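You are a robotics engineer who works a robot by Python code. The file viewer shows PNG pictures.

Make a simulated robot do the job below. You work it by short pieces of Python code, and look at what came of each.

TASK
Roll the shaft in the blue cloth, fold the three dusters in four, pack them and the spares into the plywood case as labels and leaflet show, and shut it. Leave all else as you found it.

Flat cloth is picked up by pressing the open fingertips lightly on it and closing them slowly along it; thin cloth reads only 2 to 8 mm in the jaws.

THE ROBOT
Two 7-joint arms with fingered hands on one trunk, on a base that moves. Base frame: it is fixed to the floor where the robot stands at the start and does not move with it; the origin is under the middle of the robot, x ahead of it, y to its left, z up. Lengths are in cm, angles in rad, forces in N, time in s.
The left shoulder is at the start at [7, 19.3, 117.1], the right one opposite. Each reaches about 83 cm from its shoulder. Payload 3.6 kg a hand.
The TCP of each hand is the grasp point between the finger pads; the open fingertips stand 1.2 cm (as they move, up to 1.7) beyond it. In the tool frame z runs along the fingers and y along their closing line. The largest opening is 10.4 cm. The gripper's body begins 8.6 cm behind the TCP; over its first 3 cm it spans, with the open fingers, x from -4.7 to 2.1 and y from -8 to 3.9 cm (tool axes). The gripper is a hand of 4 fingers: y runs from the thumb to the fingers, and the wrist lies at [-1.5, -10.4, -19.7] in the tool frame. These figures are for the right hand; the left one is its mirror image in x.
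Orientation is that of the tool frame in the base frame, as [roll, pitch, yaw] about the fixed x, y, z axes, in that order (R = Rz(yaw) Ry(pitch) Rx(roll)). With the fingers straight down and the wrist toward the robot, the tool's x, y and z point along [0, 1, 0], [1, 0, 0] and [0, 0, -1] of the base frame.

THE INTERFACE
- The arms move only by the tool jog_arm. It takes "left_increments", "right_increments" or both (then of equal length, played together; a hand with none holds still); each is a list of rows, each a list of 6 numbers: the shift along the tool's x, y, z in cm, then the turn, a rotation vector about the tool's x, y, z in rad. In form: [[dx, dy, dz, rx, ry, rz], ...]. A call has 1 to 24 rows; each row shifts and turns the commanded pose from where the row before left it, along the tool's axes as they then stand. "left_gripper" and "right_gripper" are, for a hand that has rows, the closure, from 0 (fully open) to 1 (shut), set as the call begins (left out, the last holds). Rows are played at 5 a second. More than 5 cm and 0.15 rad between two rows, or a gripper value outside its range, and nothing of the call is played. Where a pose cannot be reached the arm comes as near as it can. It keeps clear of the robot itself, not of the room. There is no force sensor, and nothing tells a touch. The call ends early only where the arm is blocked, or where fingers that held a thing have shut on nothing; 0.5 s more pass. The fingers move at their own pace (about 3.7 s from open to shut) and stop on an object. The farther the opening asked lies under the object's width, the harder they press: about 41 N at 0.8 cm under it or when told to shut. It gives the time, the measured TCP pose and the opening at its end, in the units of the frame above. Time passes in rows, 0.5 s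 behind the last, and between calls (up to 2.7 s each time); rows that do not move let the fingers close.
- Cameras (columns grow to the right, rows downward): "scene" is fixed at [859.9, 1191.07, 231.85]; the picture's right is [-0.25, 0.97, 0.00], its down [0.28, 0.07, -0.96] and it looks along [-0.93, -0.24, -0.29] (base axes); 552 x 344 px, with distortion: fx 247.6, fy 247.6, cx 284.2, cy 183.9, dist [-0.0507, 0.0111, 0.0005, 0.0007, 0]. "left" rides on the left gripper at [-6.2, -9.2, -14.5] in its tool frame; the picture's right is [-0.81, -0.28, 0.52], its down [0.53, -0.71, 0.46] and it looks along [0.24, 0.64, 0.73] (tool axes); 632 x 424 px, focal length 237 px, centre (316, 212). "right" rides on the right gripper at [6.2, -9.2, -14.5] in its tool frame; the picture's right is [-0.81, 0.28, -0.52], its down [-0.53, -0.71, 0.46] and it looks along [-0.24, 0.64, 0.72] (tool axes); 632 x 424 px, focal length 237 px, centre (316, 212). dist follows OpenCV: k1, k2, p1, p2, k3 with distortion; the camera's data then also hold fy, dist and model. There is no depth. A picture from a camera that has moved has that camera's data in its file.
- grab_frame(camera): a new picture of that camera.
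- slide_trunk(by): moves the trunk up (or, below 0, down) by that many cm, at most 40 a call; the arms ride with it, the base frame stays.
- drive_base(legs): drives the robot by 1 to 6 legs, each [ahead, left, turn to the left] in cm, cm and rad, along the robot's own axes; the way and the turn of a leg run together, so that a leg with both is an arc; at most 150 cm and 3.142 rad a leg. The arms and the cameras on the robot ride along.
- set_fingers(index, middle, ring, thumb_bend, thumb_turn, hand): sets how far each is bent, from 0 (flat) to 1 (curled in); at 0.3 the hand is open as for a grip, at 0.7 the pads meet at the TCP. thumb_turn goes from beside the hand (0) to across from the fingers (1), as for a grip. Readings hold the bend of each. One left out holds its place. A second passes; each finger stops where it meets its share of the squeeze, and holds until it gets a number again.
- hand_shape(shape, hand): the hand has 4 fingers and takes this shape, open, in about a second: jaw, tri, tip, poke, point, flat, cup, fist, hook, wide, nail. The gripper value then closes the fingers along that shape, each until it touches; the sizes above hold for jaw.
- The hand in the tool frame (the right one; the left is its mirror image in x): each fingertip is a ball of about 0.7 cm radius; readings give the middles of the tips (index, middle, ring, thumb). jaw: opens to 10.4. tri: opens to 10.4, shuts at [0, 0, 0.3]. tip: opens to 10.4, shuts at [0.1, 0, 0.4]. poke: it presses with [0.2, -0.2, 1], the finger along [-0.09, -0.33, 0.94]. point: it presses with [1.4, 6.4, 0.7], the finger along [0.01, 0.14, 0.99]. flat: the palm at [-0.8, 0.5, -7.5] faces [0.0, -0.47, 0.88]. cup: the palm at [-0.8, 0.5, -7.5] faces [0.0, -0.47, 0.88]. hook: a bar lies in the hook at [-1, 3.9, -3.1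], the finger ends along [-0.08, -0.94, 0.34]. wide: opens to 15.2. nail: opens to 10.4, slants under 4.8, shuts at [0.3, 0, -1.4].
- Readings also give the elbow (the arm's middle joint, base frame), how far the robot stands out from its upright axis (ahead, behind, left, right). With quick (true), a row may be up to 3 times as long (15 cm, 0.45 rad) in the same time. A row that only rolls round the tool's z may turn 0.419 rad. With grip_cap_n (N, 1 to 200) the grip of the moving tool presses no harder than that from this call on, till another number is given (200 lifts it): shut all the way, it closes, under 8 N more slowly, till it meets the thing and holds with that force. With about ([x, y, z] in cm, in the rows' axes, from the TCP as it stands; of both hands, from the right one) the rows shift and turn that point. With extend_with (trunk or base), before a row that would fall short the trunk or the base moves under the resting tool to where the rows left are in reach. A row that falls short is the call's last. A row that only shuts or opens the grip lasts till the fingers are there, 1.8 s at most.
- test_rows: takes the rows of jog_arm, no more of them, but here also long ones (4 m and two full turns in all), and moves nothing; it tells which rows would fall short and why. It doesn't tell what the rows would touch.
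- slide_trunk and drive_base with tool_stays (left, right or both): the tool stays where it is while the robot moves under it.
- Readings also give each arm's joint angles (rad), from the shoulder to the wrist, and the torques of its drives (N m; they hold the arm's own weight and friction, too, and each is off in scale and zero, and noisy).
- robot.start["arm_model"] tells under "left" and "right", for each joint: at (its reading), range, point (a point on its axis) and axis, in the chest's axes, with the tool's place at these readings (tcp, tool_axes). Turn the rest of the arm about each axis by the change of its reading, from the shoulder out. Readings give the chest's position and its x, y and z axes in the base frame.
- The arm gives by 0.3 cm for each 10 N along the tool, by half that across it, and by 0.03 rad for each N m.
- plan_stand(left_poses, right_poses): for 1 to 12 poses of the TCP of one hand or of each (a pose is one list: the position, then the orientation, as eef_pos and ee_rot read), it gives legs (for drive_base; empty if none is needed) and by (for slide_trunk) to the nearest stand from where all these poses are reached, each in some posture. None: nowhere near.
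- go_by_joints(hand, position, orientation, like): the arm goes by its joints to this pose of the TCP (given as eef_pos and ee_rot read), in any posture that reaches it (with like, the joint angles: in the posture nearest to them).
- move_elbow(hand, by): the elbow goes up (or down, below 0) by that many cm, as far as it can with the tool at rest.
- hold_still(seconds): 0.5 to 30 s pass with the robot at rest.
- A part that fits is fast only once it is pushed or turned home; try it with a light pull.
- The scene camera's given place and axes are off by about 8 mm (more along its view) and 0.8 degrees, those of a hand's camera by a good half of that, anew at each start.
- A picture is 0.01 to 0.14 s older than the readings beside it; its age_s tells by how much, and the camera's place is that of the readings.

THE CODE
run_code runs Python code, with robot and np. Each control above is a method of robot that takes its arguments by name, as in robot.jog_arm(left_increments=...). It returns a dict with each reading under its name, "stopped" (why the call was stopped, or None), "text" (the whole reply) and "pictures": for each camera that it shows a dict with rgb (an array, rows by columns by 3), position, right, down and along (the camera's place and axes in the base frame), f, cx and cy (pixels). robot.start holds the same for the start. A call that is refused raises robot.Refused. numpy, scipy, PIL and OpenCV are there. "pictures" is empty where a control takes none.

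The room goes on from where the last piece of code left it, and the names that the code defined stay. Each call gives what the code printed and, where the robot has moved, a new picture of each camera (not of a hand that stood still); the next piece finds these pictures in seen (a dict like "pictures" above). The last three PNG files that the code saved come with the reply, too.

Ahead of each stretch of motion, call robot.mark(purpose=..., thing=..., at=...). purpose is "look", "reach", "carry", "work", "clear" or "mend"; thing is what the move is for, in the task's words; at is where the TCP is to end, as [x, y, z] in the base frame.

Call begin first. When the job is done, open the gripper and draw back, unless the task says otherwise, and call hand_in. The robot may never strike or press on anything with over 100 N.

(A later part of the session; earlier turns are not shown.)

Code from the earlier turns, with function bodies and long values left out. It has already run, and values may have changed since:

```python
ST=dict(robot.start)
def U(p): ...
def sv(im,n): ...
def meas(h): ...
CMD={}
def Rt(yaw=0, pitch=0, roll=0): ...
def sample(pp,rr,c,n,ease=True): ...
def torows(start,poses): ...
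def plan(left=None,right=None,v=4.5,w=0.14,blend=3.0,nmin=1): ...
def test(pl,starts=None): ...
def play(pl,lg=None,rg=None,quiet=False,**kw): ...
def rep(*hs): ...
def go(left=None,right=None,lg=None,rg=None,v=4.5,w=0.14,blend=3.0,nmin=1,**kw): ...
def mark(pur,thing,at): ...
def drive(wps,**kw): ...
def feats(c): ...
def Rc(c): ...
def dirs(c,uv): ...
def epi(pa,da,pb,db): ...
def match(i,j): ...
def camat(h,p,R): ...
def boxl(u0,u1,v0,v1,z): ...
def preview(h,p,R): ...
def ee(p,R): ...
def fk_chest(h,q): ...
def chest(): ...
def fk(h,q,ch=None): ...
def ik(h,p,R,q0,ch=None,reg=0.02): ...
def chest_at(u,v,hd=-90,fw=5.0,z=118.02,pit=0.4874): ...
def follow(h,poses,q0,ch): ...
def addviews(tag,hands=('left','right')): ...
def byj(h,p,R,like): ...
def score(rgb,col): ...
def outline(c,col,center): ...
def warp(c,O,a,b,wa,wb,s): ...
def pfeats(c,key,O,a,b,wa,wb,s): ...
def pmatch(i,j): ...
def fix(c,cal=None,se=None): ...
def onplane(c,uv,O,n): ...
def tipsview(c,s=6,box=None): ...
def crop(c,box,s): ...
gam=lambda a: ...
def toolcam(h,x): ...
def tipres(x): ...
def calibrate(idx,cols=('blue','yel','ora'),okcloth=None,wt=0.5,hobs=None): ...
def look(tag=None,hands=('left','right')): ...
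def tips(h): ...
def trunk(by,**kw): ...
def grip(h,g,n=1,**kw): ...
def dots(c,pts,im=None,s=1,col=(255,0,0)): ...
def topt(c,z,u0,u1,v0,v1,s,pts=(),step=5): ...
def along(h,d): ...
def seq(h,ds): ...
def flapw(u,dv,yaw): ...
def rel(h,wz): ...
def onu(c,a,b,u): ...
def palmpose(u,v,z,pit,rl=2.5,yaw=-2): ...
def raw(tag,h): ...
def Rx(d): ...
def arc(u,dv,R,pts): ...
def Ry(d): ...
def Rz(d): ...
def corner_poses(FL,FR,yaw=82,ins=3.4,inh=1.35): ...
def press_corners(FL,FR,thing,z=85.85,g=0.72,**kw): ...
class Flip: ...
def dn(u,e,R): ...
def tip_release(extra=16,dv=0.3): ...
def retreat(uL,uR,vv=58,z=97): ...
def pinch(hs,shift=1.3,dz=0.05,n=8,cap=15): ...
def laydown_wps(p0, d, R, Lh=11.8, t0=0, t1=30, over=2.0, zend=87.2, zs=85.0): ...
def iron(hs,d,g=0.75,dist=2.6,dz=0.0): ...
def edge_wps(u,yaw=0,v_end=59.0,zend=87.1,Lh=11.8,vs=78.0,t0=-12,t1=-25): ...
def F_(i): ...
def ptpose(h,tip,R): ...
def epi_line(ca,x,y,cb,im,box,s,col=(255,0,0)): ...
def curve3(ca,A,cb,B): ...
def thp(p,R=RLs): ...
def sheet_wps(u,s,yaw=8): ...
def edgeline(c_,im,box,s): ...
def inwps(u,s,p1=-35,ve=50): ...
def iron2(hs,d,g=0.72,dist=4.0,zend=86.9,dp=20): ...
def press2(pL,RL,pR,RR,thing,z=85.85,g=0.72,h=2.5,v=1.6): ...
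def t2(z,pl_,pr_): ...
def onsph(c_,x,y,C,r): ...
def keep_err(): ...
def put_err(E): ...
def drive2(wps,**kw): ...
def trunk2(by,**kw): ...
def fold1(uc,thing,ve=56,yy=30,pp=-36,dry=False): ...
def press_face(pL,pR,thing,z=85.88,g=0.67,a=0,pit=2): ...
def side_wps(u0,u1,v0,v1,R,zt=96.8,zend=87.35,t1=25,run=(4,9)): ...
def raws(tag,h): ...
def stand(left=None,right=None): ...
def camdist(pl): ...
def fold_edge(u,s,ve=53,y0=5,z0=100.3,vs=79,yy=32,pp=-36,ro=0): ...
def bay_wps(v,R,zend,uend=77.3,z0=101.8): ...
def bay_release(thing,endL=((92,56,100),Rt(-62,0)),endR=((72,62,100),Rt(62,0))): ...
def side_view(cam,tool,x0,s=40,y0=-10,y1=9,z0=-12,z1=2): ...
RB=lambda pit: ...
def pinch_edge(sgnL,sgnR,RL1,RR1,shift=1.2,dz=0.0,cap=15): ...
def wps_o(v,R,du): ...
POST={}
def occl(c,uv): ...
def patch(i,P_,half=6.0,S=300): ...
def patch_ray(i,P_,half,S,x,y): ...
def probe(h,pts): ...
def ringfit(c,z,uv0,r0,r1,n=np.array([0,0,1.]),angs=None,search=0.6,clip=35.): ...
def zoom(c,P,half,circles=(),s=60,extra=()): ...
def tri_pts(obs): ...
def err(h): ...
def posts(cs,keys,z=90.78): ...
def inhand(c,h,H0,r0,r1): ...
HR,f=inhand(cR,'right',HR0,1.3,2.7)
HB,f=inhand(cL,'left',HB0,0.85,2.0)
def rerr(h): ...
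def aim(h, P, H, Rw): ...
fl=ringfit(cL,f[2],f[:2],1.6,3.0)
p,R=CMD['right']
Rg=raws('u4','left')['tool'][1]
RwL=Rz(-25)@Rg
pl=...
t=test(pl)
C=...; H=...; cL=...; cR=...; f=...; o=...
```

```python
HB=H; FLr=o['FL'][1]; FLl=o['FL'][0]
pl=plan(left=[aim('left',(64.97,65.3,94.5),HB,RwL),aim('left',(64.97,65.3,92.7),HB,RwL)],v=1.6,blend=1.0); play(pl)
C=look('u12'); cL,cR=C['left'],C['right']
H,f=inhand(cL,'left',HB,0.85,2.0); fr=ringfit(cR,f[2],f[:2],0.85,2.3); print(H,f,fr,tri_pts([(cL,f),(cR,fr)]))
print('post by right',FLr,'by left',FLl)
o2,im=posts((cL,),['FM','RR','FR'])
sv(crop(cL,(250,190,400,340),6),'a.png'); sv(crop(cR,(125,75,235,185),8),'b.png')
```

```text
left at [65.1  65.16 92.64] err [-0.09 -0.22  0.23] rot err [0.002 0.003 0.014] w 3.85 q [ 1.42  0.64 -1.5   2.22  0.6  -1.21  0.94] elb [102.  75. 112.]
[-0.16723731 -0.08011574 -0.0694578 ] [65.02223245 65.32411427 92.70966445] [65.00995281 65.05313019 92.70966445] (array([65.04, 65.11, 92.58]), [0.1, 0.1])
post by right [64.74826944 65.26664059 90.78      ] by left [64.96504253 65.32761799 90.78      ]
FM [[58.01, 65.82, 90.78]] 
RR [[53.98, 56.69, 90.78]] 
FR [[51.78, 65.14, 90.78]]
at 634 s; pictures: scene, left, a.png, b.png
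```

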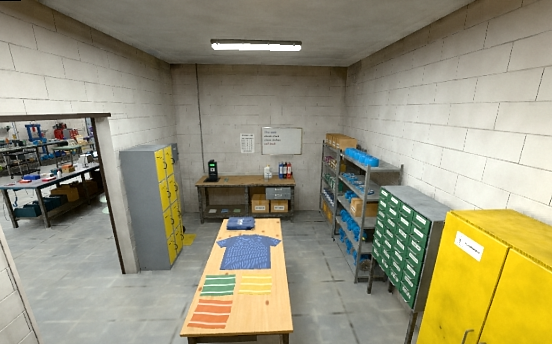

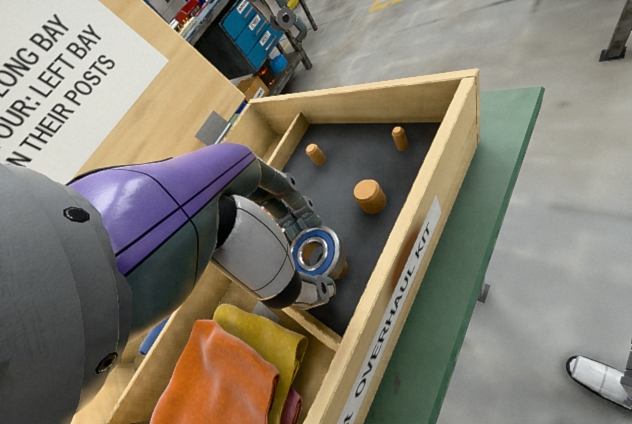

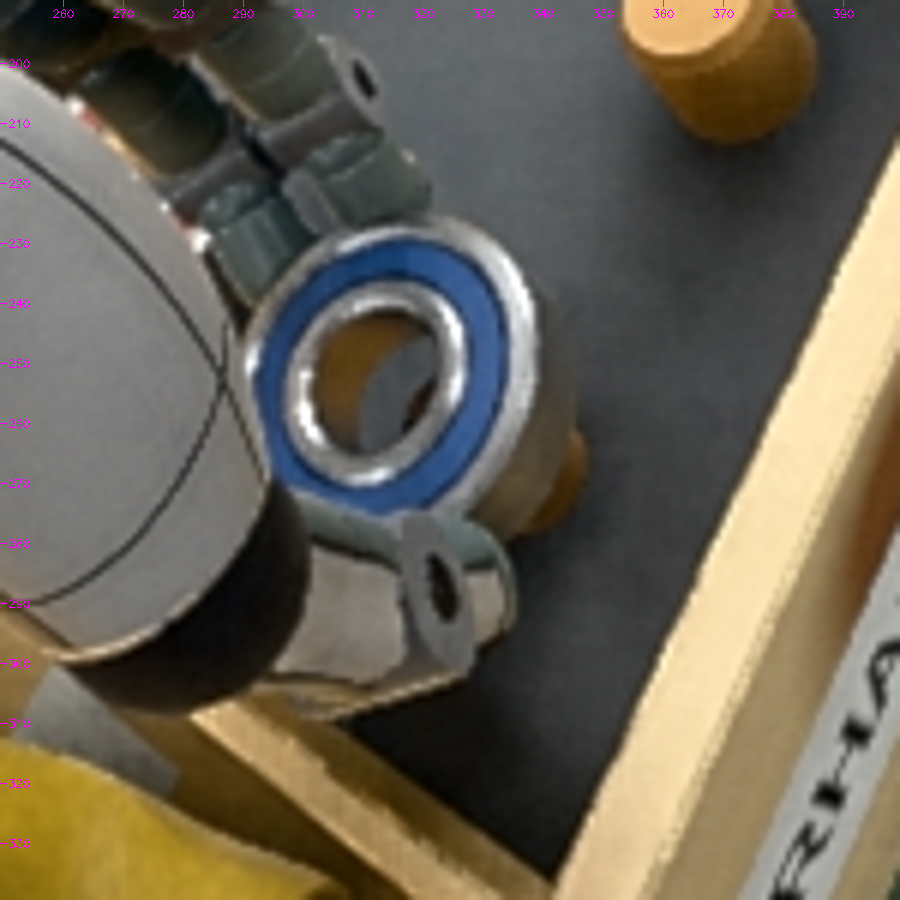

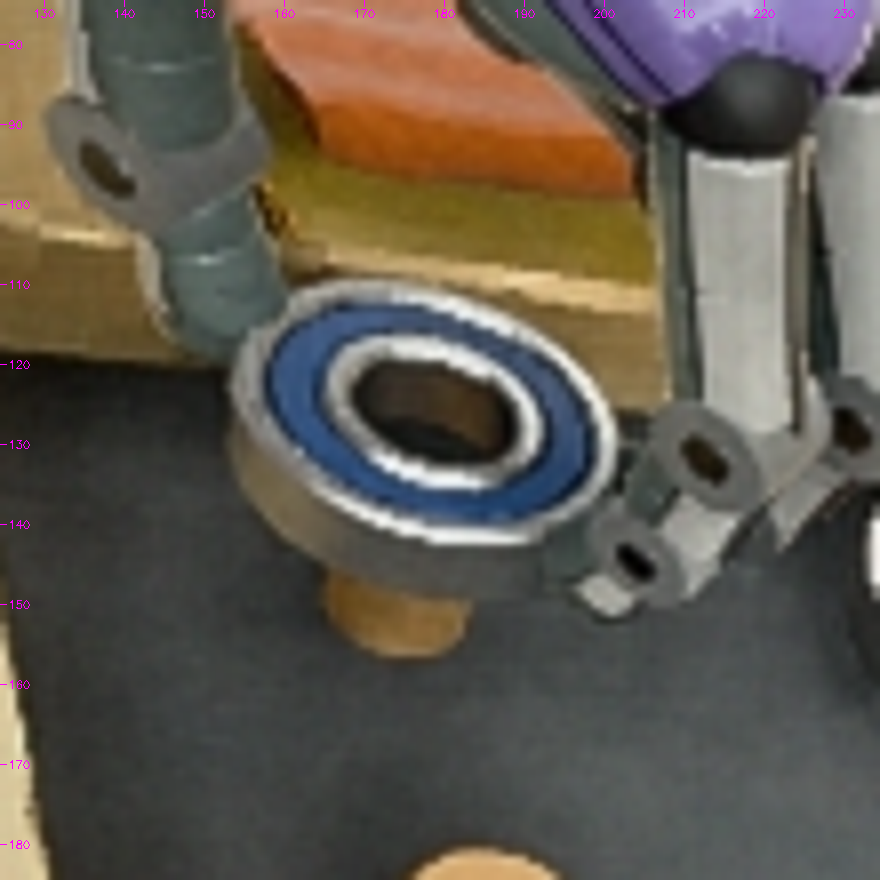

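```python
p,R=CMD['left']; p=p+np.array([-0.06,0.11,0])
play({'left':[(p+np.array([0,0,-d]),R) for d in (0.1,0.35,0.65,1.0,1.4,1.85,2.3,2.65)]}); print(ST['left_fingertips'])
C=look('u13'); cL,cR=C['left'],C['right']
sv(crop(cL,(250,190,400,340),6),'a.png'); sv(crop(cR,(125,85,235,195),8),'b.png')
```

```text
left at [65.03 65.24 89.96] err [-0.1  -0.25  0.2 ] rot err [0.003 0.002 0.014] w 3.87 q [ 1.36  0.63 -1.53  2.17  0.53 -1.17  0.94] elb [102.  76. 111.]
[[-0.86, 2.67, 0.44], [0.93, 2.52, 0.39], [2.49, -0.44, -6.54], [-0.13, -2.68, 0.36]]
at 636 s; pictures: scene, left, a.png, b.png
```

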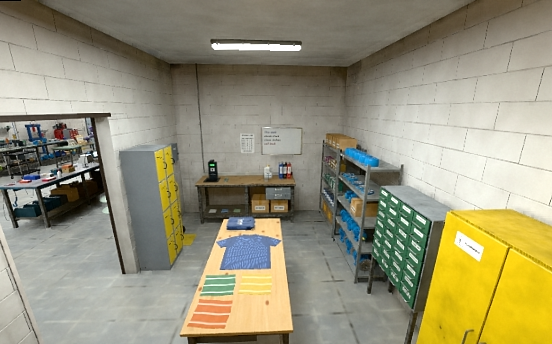

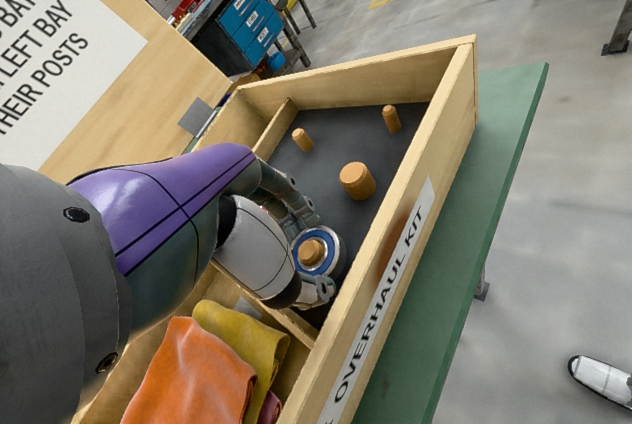

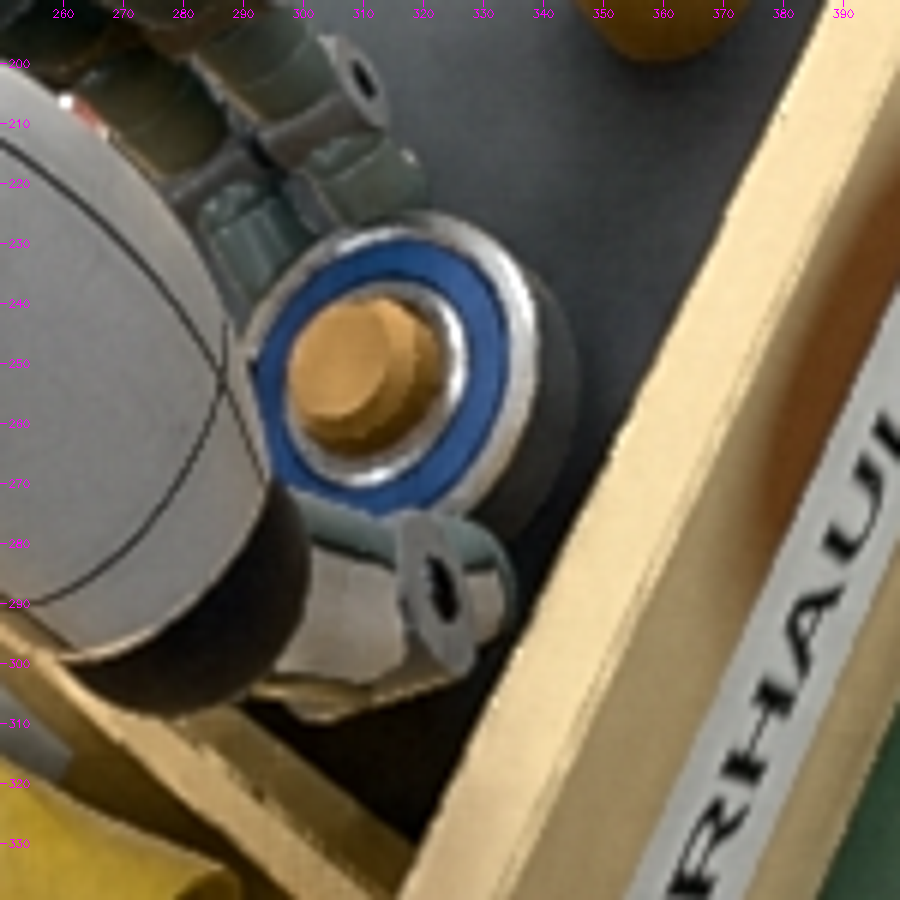

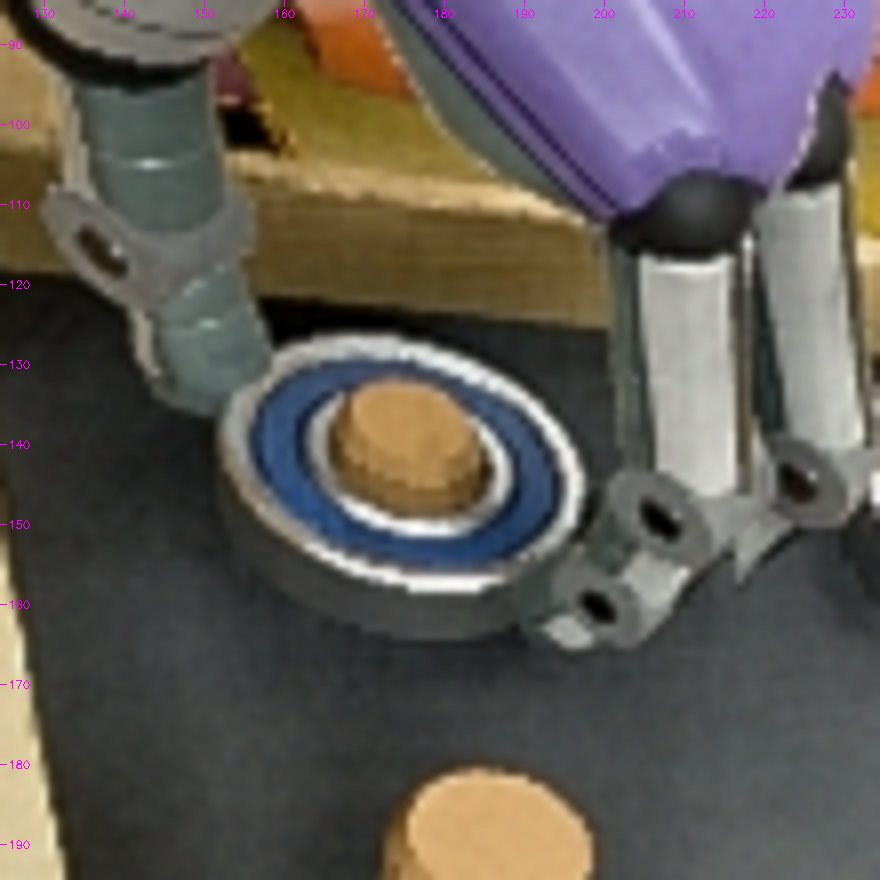

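```python
mark('clear','blue bearing',(80,56,104))
p,R=CMD['left']
play({'left':[(p+np.array([0,0,-d]),R) for d in (0.08,0.12,0.12,0.12)]},lg=0.53); print(ST['left_fingertips'])
if ST['left_width']>4.6:
    p,R=CMD['left']
    pl=plan(left=[(p+np.array([0,0,6]),R),((81,55,104),Rt(-35,0))],right=[((53,57,104),Rt(40,0))],v=3.0,blend=2.0); t=test(pl); print(t[:80],camdist(pl))
    print([a[0].round(1).tolist() for a in pl['left']][:4])
    play(pl)
    C=look('u14'); sv(C['left']['rgb'],'a.png'); sv(C['right']['rgb'],'b.png')
```

```text
left at [65.02 65.24 89.82] err [-0.11 -0.25  0.18] rot err [0.003 0.002 0.014] w 4.88 q [ 1.36  0.63 -1.53  2.17  0.53 -1.16  0.94] elb [102.  76. 111.]
[[-0.87, 3.09, 0.41], [0.89, 3.18, 0.4], [2.45, -0.69, -5.58], [0.04, -3.3, 0.31]]
every row is in reach
left fingertips at the last pose, as now bent (base frame) 23.33016073863118
[[65.1, 65.5, 91.1], [65.1, 65.5, 94.0], [66.5, 64.6, 96.3], [68.7, 63.1, 97.5]]
left at [ 81.01  54.87 104.27] err [ 0.01 -0.13  0.27] rot err [0.007 0.    0.007] w 4.89 q [ 1.67  1.02 -1.29  2.04  1.23 -1.1   0.44] elb [111.  80. 121.]
right at [ 53.1   56.84 104.32] err [ 0.1  -0.16  0.32] rot err [-0.006  0.004 -0.016] w 6.61 q [ 1.43  0.96 -1.    2.1   1.18 -1.24  0.36] elb [ 23.  81. 117.]
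at 640 s; pictures: scene, right, left, a.png, b.png
```

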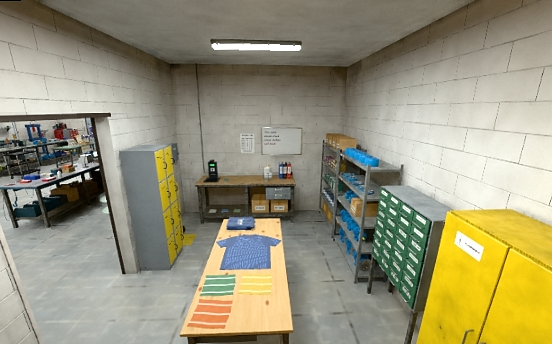

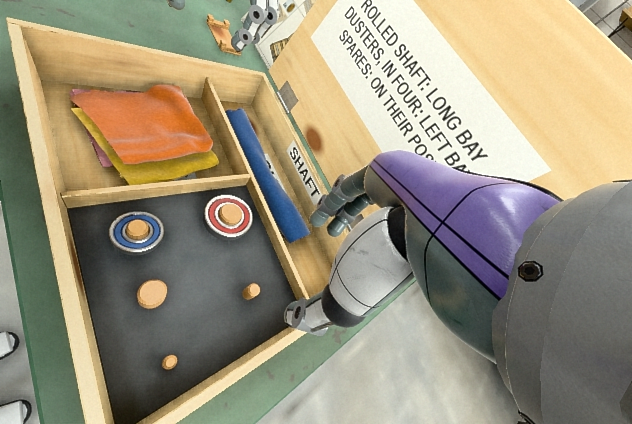

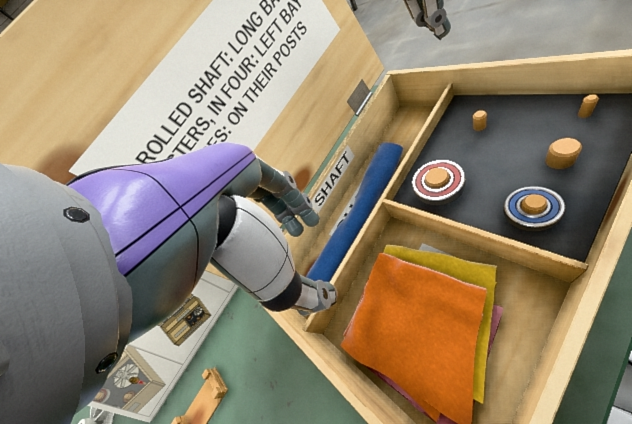

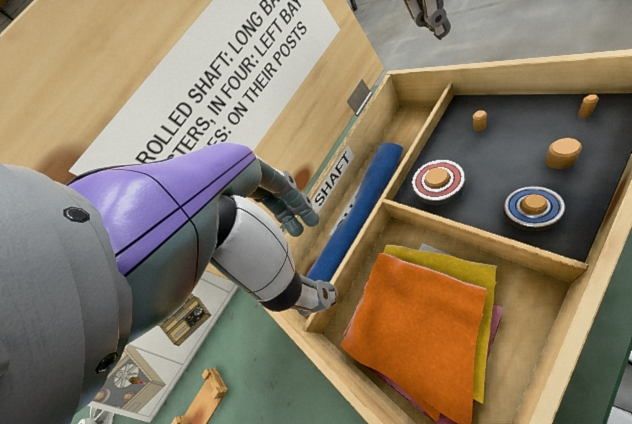

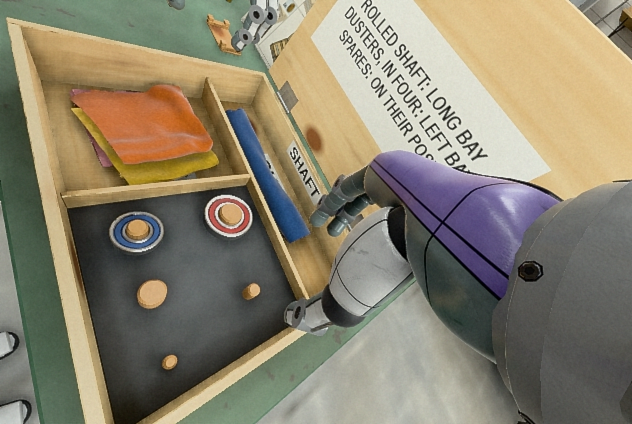

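```python
mark('reach','brown seal',(157.2,18.9,86.1))
trunk2(-20,tool_stays='both')
eR=U(ST['right_elbow']); print(eR)
if eR[2]>101:
    drive2([(146,90.5,-90)])
    pl=plan(left=[((157.2,19.3,91),Rt(-15,0))],right=[((134.4,16.0,95),Rt(15,0))],v=4.0); t=test(pl); print(t[:300],camdist(pl))
    if t.startswith('every'):
        play(pl,lg=0.40,rg=0.58)
        C=look('v1'); sv(C['left']['rgb'],'a.png'); sv(C['right']['rgb'],'b.png')
```

```text
trunk [-27.3, 26.3] [ 66.4  96.2 105.8]
left at [ 80.95  54.85 104.33] err [ 0.01 -0.13  0.27] rot err [0.007 0.    0.007] w 4.89 q [ 2.28  0.94 -1.    2.    1.59 -1.57  0.48] elb [109.  74. 108.]
right at [ 53.17  56.93 104.45] err [ 0.1  -0.16  0.32] rot err [-0.006  0.004 -0.016] w 6.61 q [ 2.1   0.82 -0.74  2.05  1.55 -1.72  0.48] elb [ 25.  72. 105.]
[ 25.44071815  72.04227828 104.8       ]
base [146.4  90.8 -89.8]
left at [161.18  42.15 104.21] err [ 0.01 -0.13  0.27] rot err [0.007 0.    0.007] w 4.89 q [ 2.28  0.94 -1.    2.    1.59 -1.56  0.48] elb [189.  62. 108.]
right at [133.39  44.03 104.33] err [ 0.1  -0.16  0.32] rot err [-0.006  0.004 -0.016] w 6.61 q [ 2.1   0.82 -0.74  2.05  1.54 -1.72  0.48] elb [106.  59. 105.]
every row is in reach
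left fingertips at the last pose, as now bent (base frame): [[141.8, 66.3, 90.7], [143.6, 66.3, 90.7], [144.9, 70.3, 96.7], [142.2, 72.7, 90.8]]
right fingertips at the last pose, as now bent (base frame): [[124.4, 55.8, 95.1], [123.0, 54.7, 95.1], [119.1, 57.8, 101.1], [119.3, 16.424849621115108
left at [157.37  19.21  91.11] err [ 0.17 -0.09  0.11] rot err [0.012 0.002 0.007] w 6.19 q [ 2.13  0.44 -1.22  1.14  1.13 -1.25  0.42] elb [176.  53. 104.]
right at [133.93  15.82  95.45] err [-0.47 -0.18  0.45] rot err [ 0.002  0.008 -0.015] w 4.35 q [ 2.17  0.28 -0.99  0.82  1.01 -1.33  0.19] elb [121.  51. 106.]
at 653 s; pictures: scene, right, left, a.png, b.png
```

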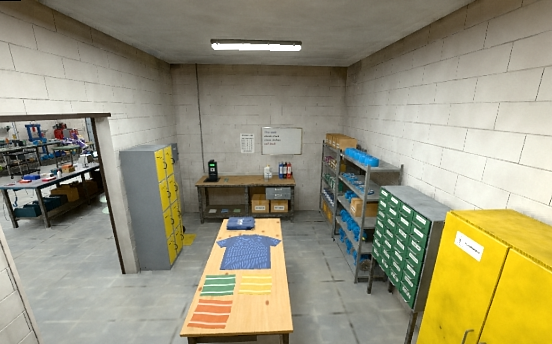

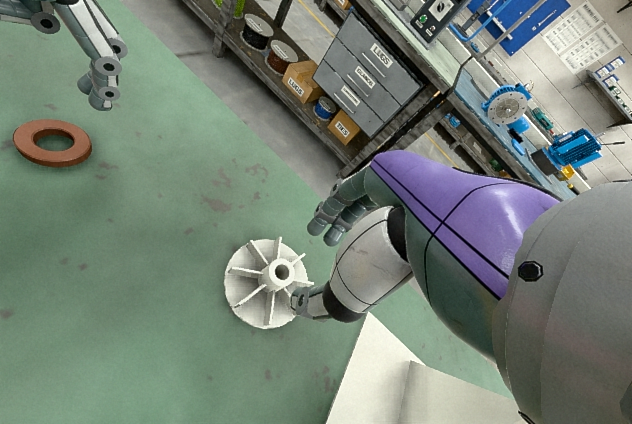

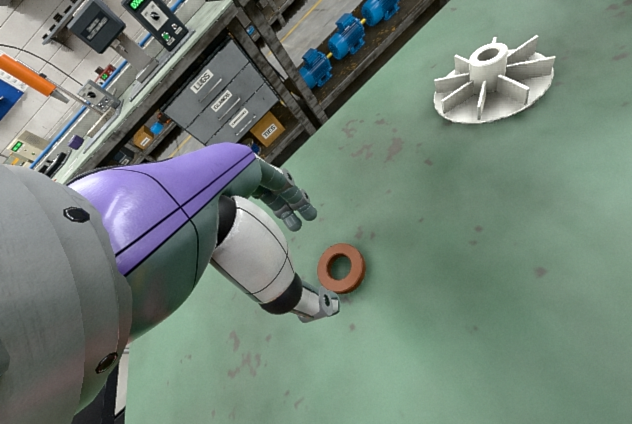

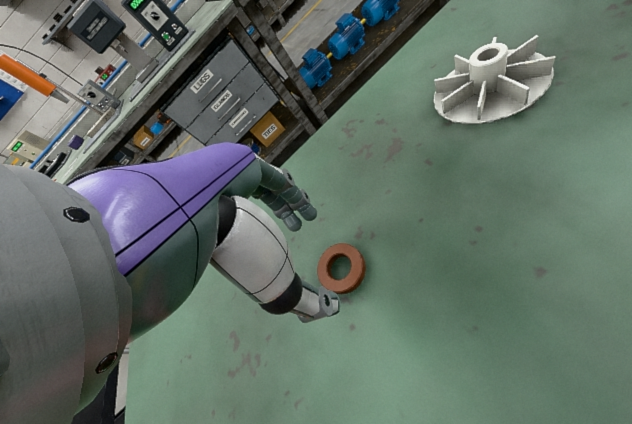

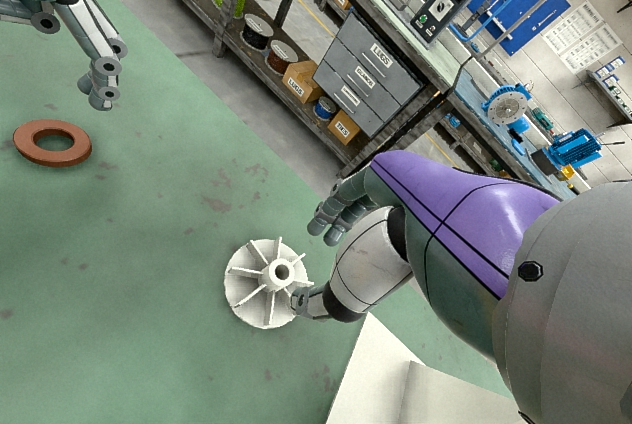

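```python
cL,cR=C['left'],C['right']
sL=ringfit(cL,85.95,(157.2,18.95),1.0,2.5); sR=ringfit(cR,85.95,(157.2,18.95),1.0,2.45); print(sL,sR,tri_pts([(cL,sL),(cR,sR)]))
iR=ringfit(cR,88.6,(134.46,15.0),0.55,1.3,search=0.5); iL=ringfit(cL,88.6,(134.46,15.0),0.55,1.3,search=0.5); print(iR,iL,tri_pts([(cL,iL),(cR,iR)]))
sv(np.hstack([zoom(cL,sL,3.2,(1.25,2.35),50),zoom(cR,sR,3.2,(1.25,2.35),50),zoom(cR,iR,3.2,(0.75,1.4),50),zoom(cL,iL,3.2,(0.75,1.4),50)]),'a.png')
sv(crop(raws('u4','left'),(410,70,632,240),5),'b.png')
print(fk('right',ST['right_joint angles'])[2].round(1))
```

```text
[157.20968361  18.7207674   85.95      ] [157.22698509  18.61858376  85.95      ] (array([157.24,  18.64,  85.89]), [0.04, 0.04])
[134.34998014  14.76842447  88.6       ] [134.45451142  14.93780354  88.6       ] (array([134.32,  14.77,  88.48]), [0.05, 0.05])
[[133.8  81.9 104.6]
 [127.   81.9 104.6]
 [124.5  72.9 104.4]
 [120.8  51.2 105.5]
 [122.2  41.9 107.8]
 [130.   25.5 115.2]
 [130.8  22.3 110.8]]
at 653 s; pictures: a.png, b.png
```

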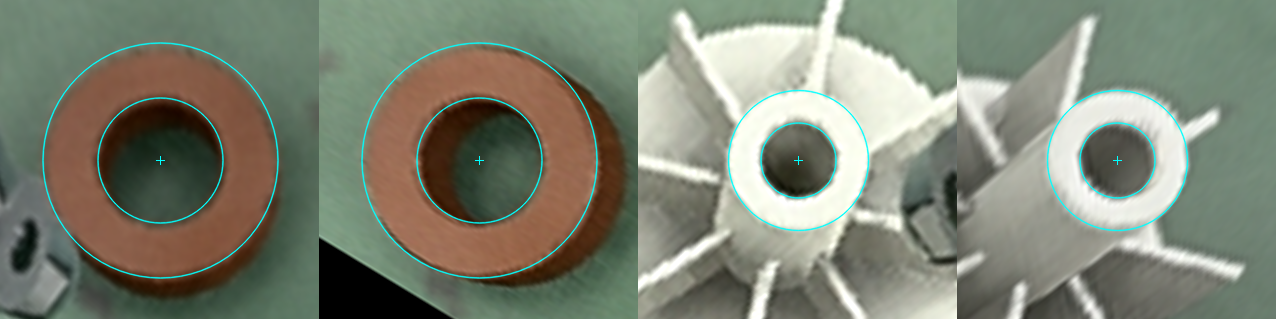

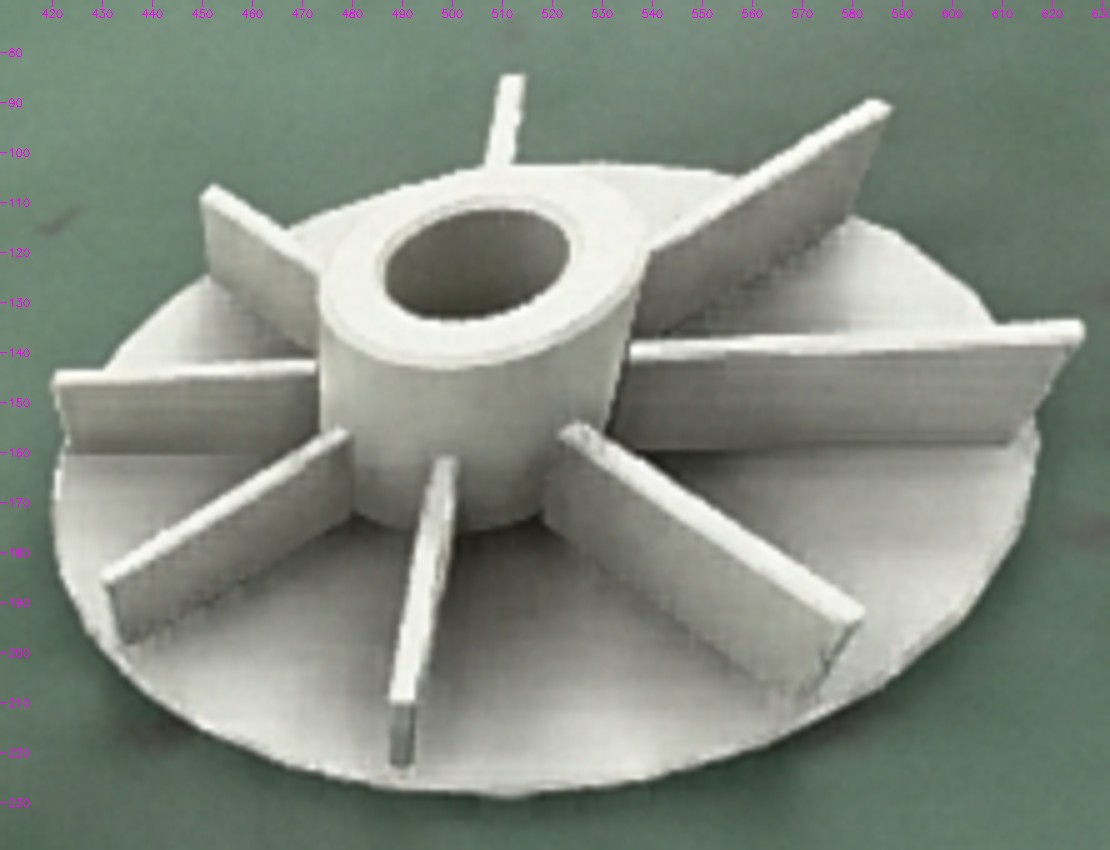

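```python
RwS=Rt(-15,1.0); RwI=Rt(6,0)
Z=np.zeros(3)
pl=plan(left=[aim('left',(157.23,18.67,88.2),Z,RwS),aim('left',(157.23,18.67,86.1),Z,RwS)],right=[aim('right',(134.33,14.77,91.3),np.array([0,0.1,0]),RwI),aim('right',(134.33,14.77,88.2),np.array([0,0.1,0]),RwI)],v=1.6,blend=1.0); t=test(pl); print(t[:200])
if t.startswith('every'):
    play(pl,lg=0.43,rg=0.6); print(tips('left').round(2),tips('right').round(2))
    C=look('v2'); sv(crop(C['left'],(240,170,400,330),6),'a.png'); sv(crop(C['right'],(220,170,400,350),5.5),'b.png')
    cL,cR=C['left'],C['right']
    print(ringfit(cL,85.9,(157.23,18.67),1.0,2.2),ringfit(cR,88.5,(134.33,14.77),0.55,1.3,search=0.4))
```

```text
every row is in reach
left fingertips at the last pose, as now bent (base frame): [[141.9, 65.0, 85.8], [143.7, 65.2, 85.8], [145.0, 69.9, 91.7], [142.3, 72.8, 85.7]]
right fingertips at the last pose
left at [157.21  18.77  86.22] err [0.14 0.01 0.23] rot err [0.009 0.003 0.005] w 5.96 q [ 2.05  0.46 -1.27  1.17  1.08 -1.13  0.45] elb [177.  53. 101.]
right at [134.26  14.83  88.23] err [-0.53 -0.22  0.48] rot err [-0.005  0.005 -0.019] w 4.21 q [ 2.04  0.28 -1.03  0.86  0.88 -1.23  0.39] elb [121.  51. 101.]
[[155.45  15.58  85.89]
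 [157.12  14.99  85.98]
 [159.78  18.9   91.79]
 [158.22  22.52  85.79]] [[135.37  12.1   87.85]
 [133.63  11.98  87.86]
 [131.71  15.34  93.65]
 [133.93  17.72  87.89]]
[157.1902814   18.79244766  85.9       ] [134.25957602  14.77095348  88.5       ]
at 655 s; pictures: scene, right, left, a.png, b.png
```

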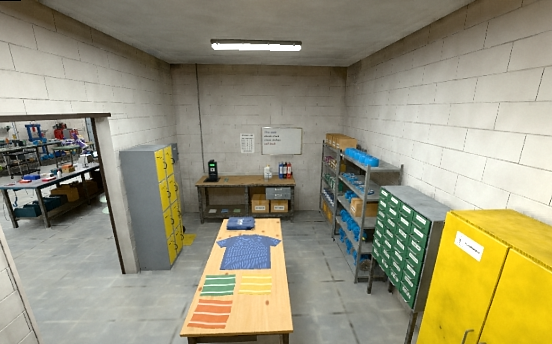

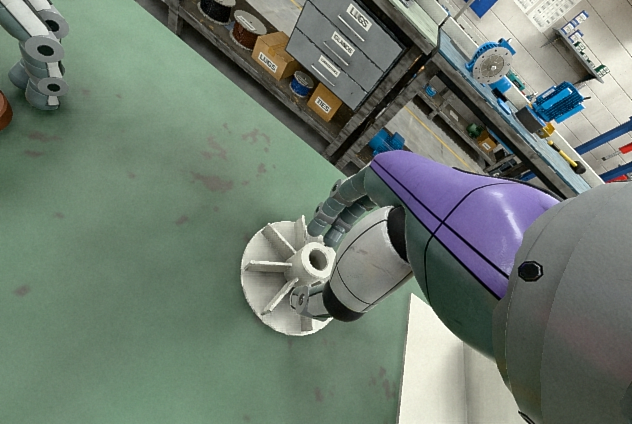

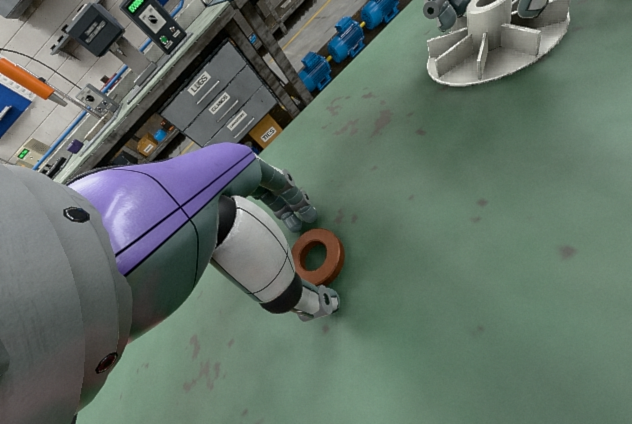

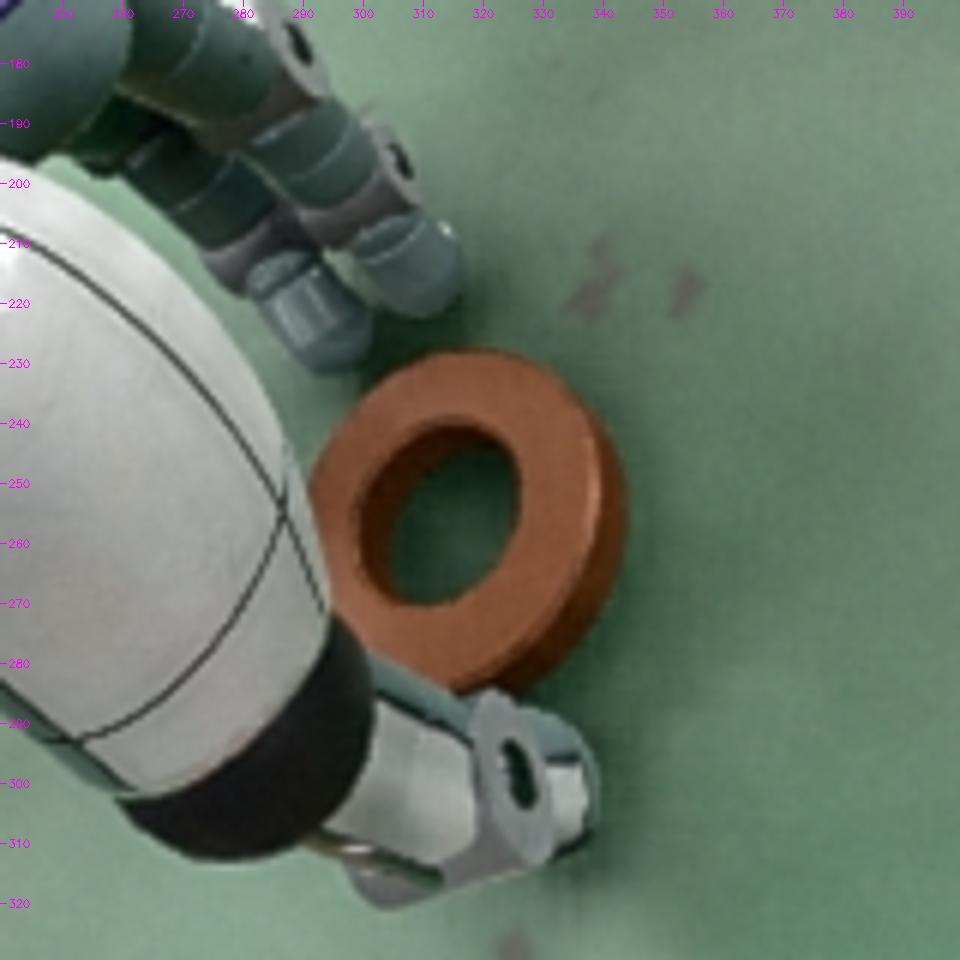

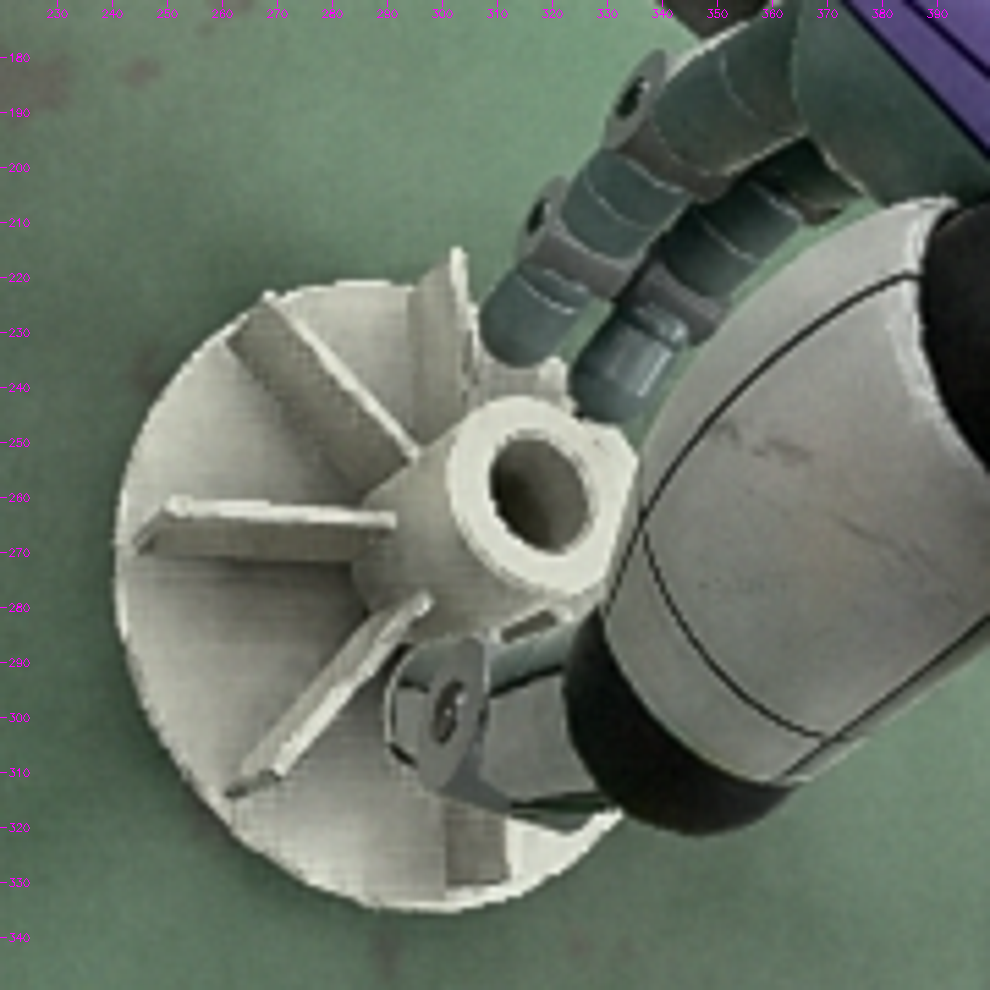

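```python
p,R=CMD['left']; R2=R@Rx(1.6); print(R2[:,1],R[:,1])
pl={'left':[(p+np.array([0,0,-0.1]),R2)]*5,'right':[CMD['right']]*5}
play({h:v_[:1] for h,v_ in pl.items()},quiet=True) if False else None
play(pl,lg=1,rg=1,grip_cap_n=8); print(tips('left').round(2),tips('right').round(2)); print(ST['left_fingertips'],ST['right_fingertips'])
C=look('v3'); sv(crop(C['left'],(240,170,400,330),6),'a.png'); sv(crop(C['right'],(220,170,400,350),5.5),'b.png')
cL,cR=C['left'],C['right']
s0=ringfit(cL,85.9,(157.2,18.8),1.0,2.0); i0=ringfit(cR,88.5,(134.26,14.77),0.55,1.2,search=0.4); print(s0,i0)
p,R=meas('left'); HS0=R.T@(s0-p); p,R=meas('right'); HI0=R.T@(i0-p); print(HS0,HI0)
```

```text
[-0.2657033  -0.96405485  0.00008461] [-0.26573571 -0.96363904  0.02800585]
left at [157.23  18.77  86.14] err [0.17 0.02 0.25] rot err [0.005 0.004 0.005] w 4.06 q [ 2.06  0.44 -1.26  1.14  1.1  -1.15  0.43] elb [177.  53. 102.]
right at [134.27  14.84  88.23] err [-0.53 -0.21  0.48] rot err [-0.005  0.005 -0.019] w 2.13 q [ 2.04  0.28 -1.03  0.86  0.88 -1.23  0.39] elb [121.  51. 101.]
[[155.71  16.6   85.78]
 [157.43  16.01  85.78]
 [159.77  18.87  91.88]
 [157.99  21.73  85.85]] [[135.36  13.19  87.85]
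 [133.55  13.1   87.81]
 [131.79  15.29  93.97]
 [134.05  16.82  87.87]]
[[-0.9, 2.5, 0.35], [0.92, 2.62, 0.35], [2.43, -0.78, -5.74], [-0.03, -3.05, 0.3]] [[0.92, 1.75, 0.39], [-0.89, 1.65, 0.43], [-2.41, -0.66, -5.75], [-0.01, -2.0, 0.35]]
[157.21837811  18.81131907  85.9       ] [134.31638161  14.78024799  88.5       ]
[-0.01926262 -0.03227179  0.24011749] [ 0.04599548  0.06230116 -0.26950368]
at 656 s; pictures: scene, right, left, a.png, b.png
```

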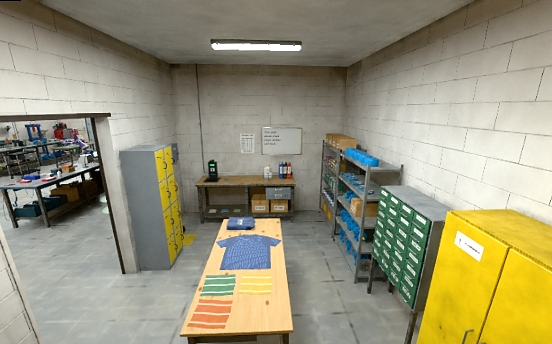

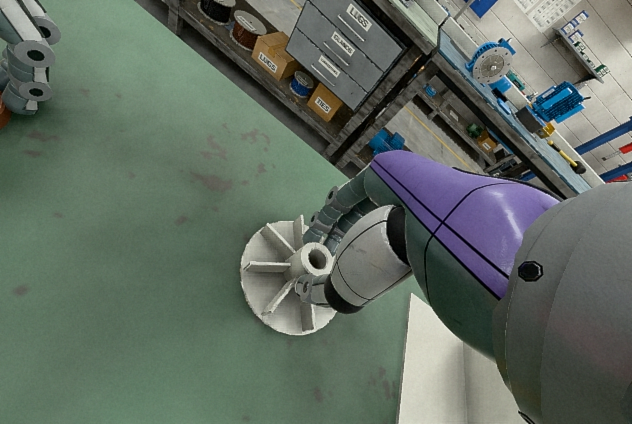

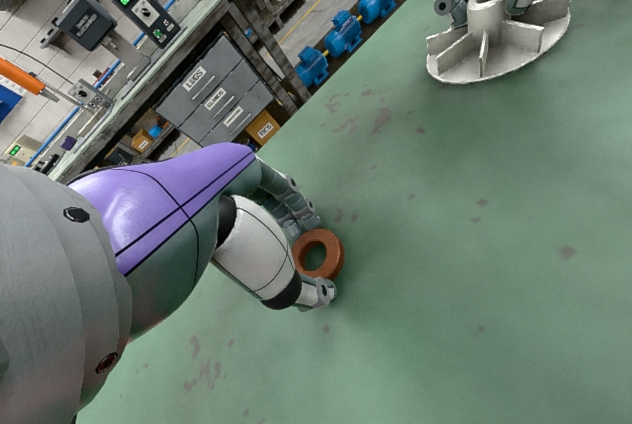

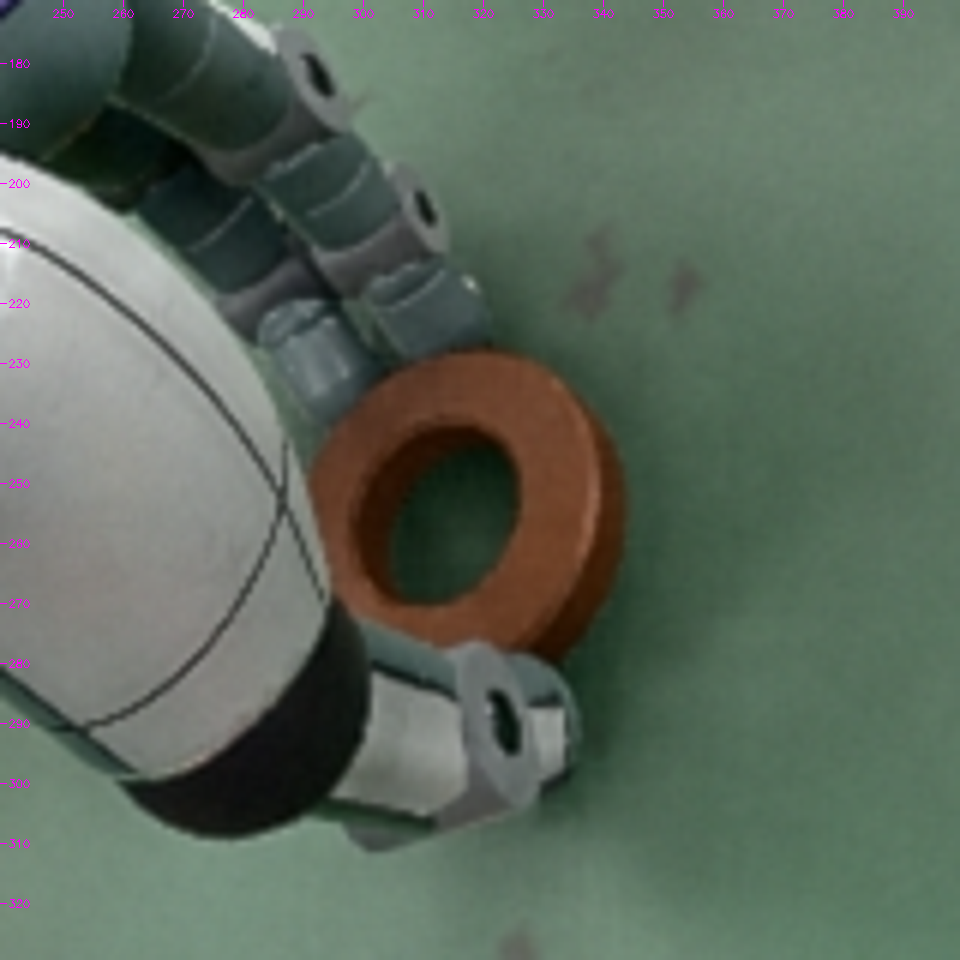

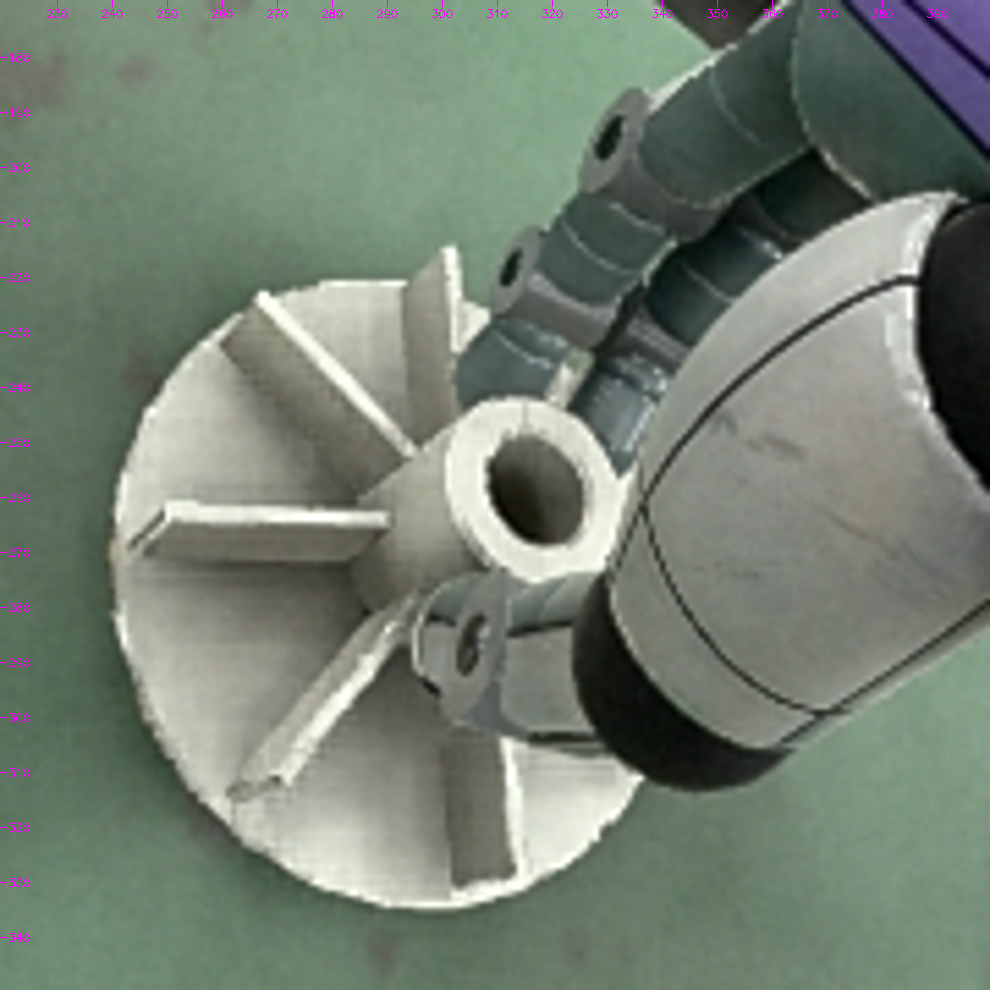

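```python
mark('carry','brown seal',(58.1,65.75,89.8))
RgS=meas('left')[1]; RgI=meas('right')[1]
play({h:[(CMD[h][0]+np.array([0,0,d]),CMD[h][1]) for d in (0.3,0.9,1.7,2.8,4.0)] for h in ('left','right')}); print(ST['left_fingertips'],ST['right_fingertips'])
C=look('v4'); sv(crop(C['left'],(240,170,400,330),6),'a.png'); sv(crop(C['right'],(220,170,400,350),5.5),'b.png')
print(inhand(C['left'],'left',HS0,1.0,2.0),inhand(C['right'],'right',HI0,0.55,1.2))
```

```text
left at [157.16  18.7   90.03] err [ 0.1  -0.06  0.14] rot err [0.006 0.001 0.005] w 3.76 q [ 2.12  0.43 -1.24  1.12  1.13 -1.22  0.4 ] elb [176.  52. 103.]
right at [134.33  14.82  92.16] err [-0.46 -0.23  0.41] rot err [-0.004  0.004 -0.019] w 2.08 q [ 2.12  0.26 -1.05  0.83  0.93 -1.28  0.38] elb [121.  51. 104.]
[[-0.9, 2.5, 0.35], [0.79, 2.55, 0.37], [2.49, -0.51, -6.46], [-0.01, -2.94, 0.19]] [[0.92, 1.75, 0.39], [-0.89, 1.75, 0.25], [-2.44, -0.55, -6.58], [-0.01, -2.0, 0.35]]
(array([-0.134108  , -0.1030525 ,  0.24028365]), array([157.05940964,  18.83784416,  89.7900287 ])) (array([ 0.02628716,  0.11960649, -0.26918501]), array([134.37174793,  14.70787942,  92.43004532]))
at 658 s; pictures: scene, right, left, a.png, b.png
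```

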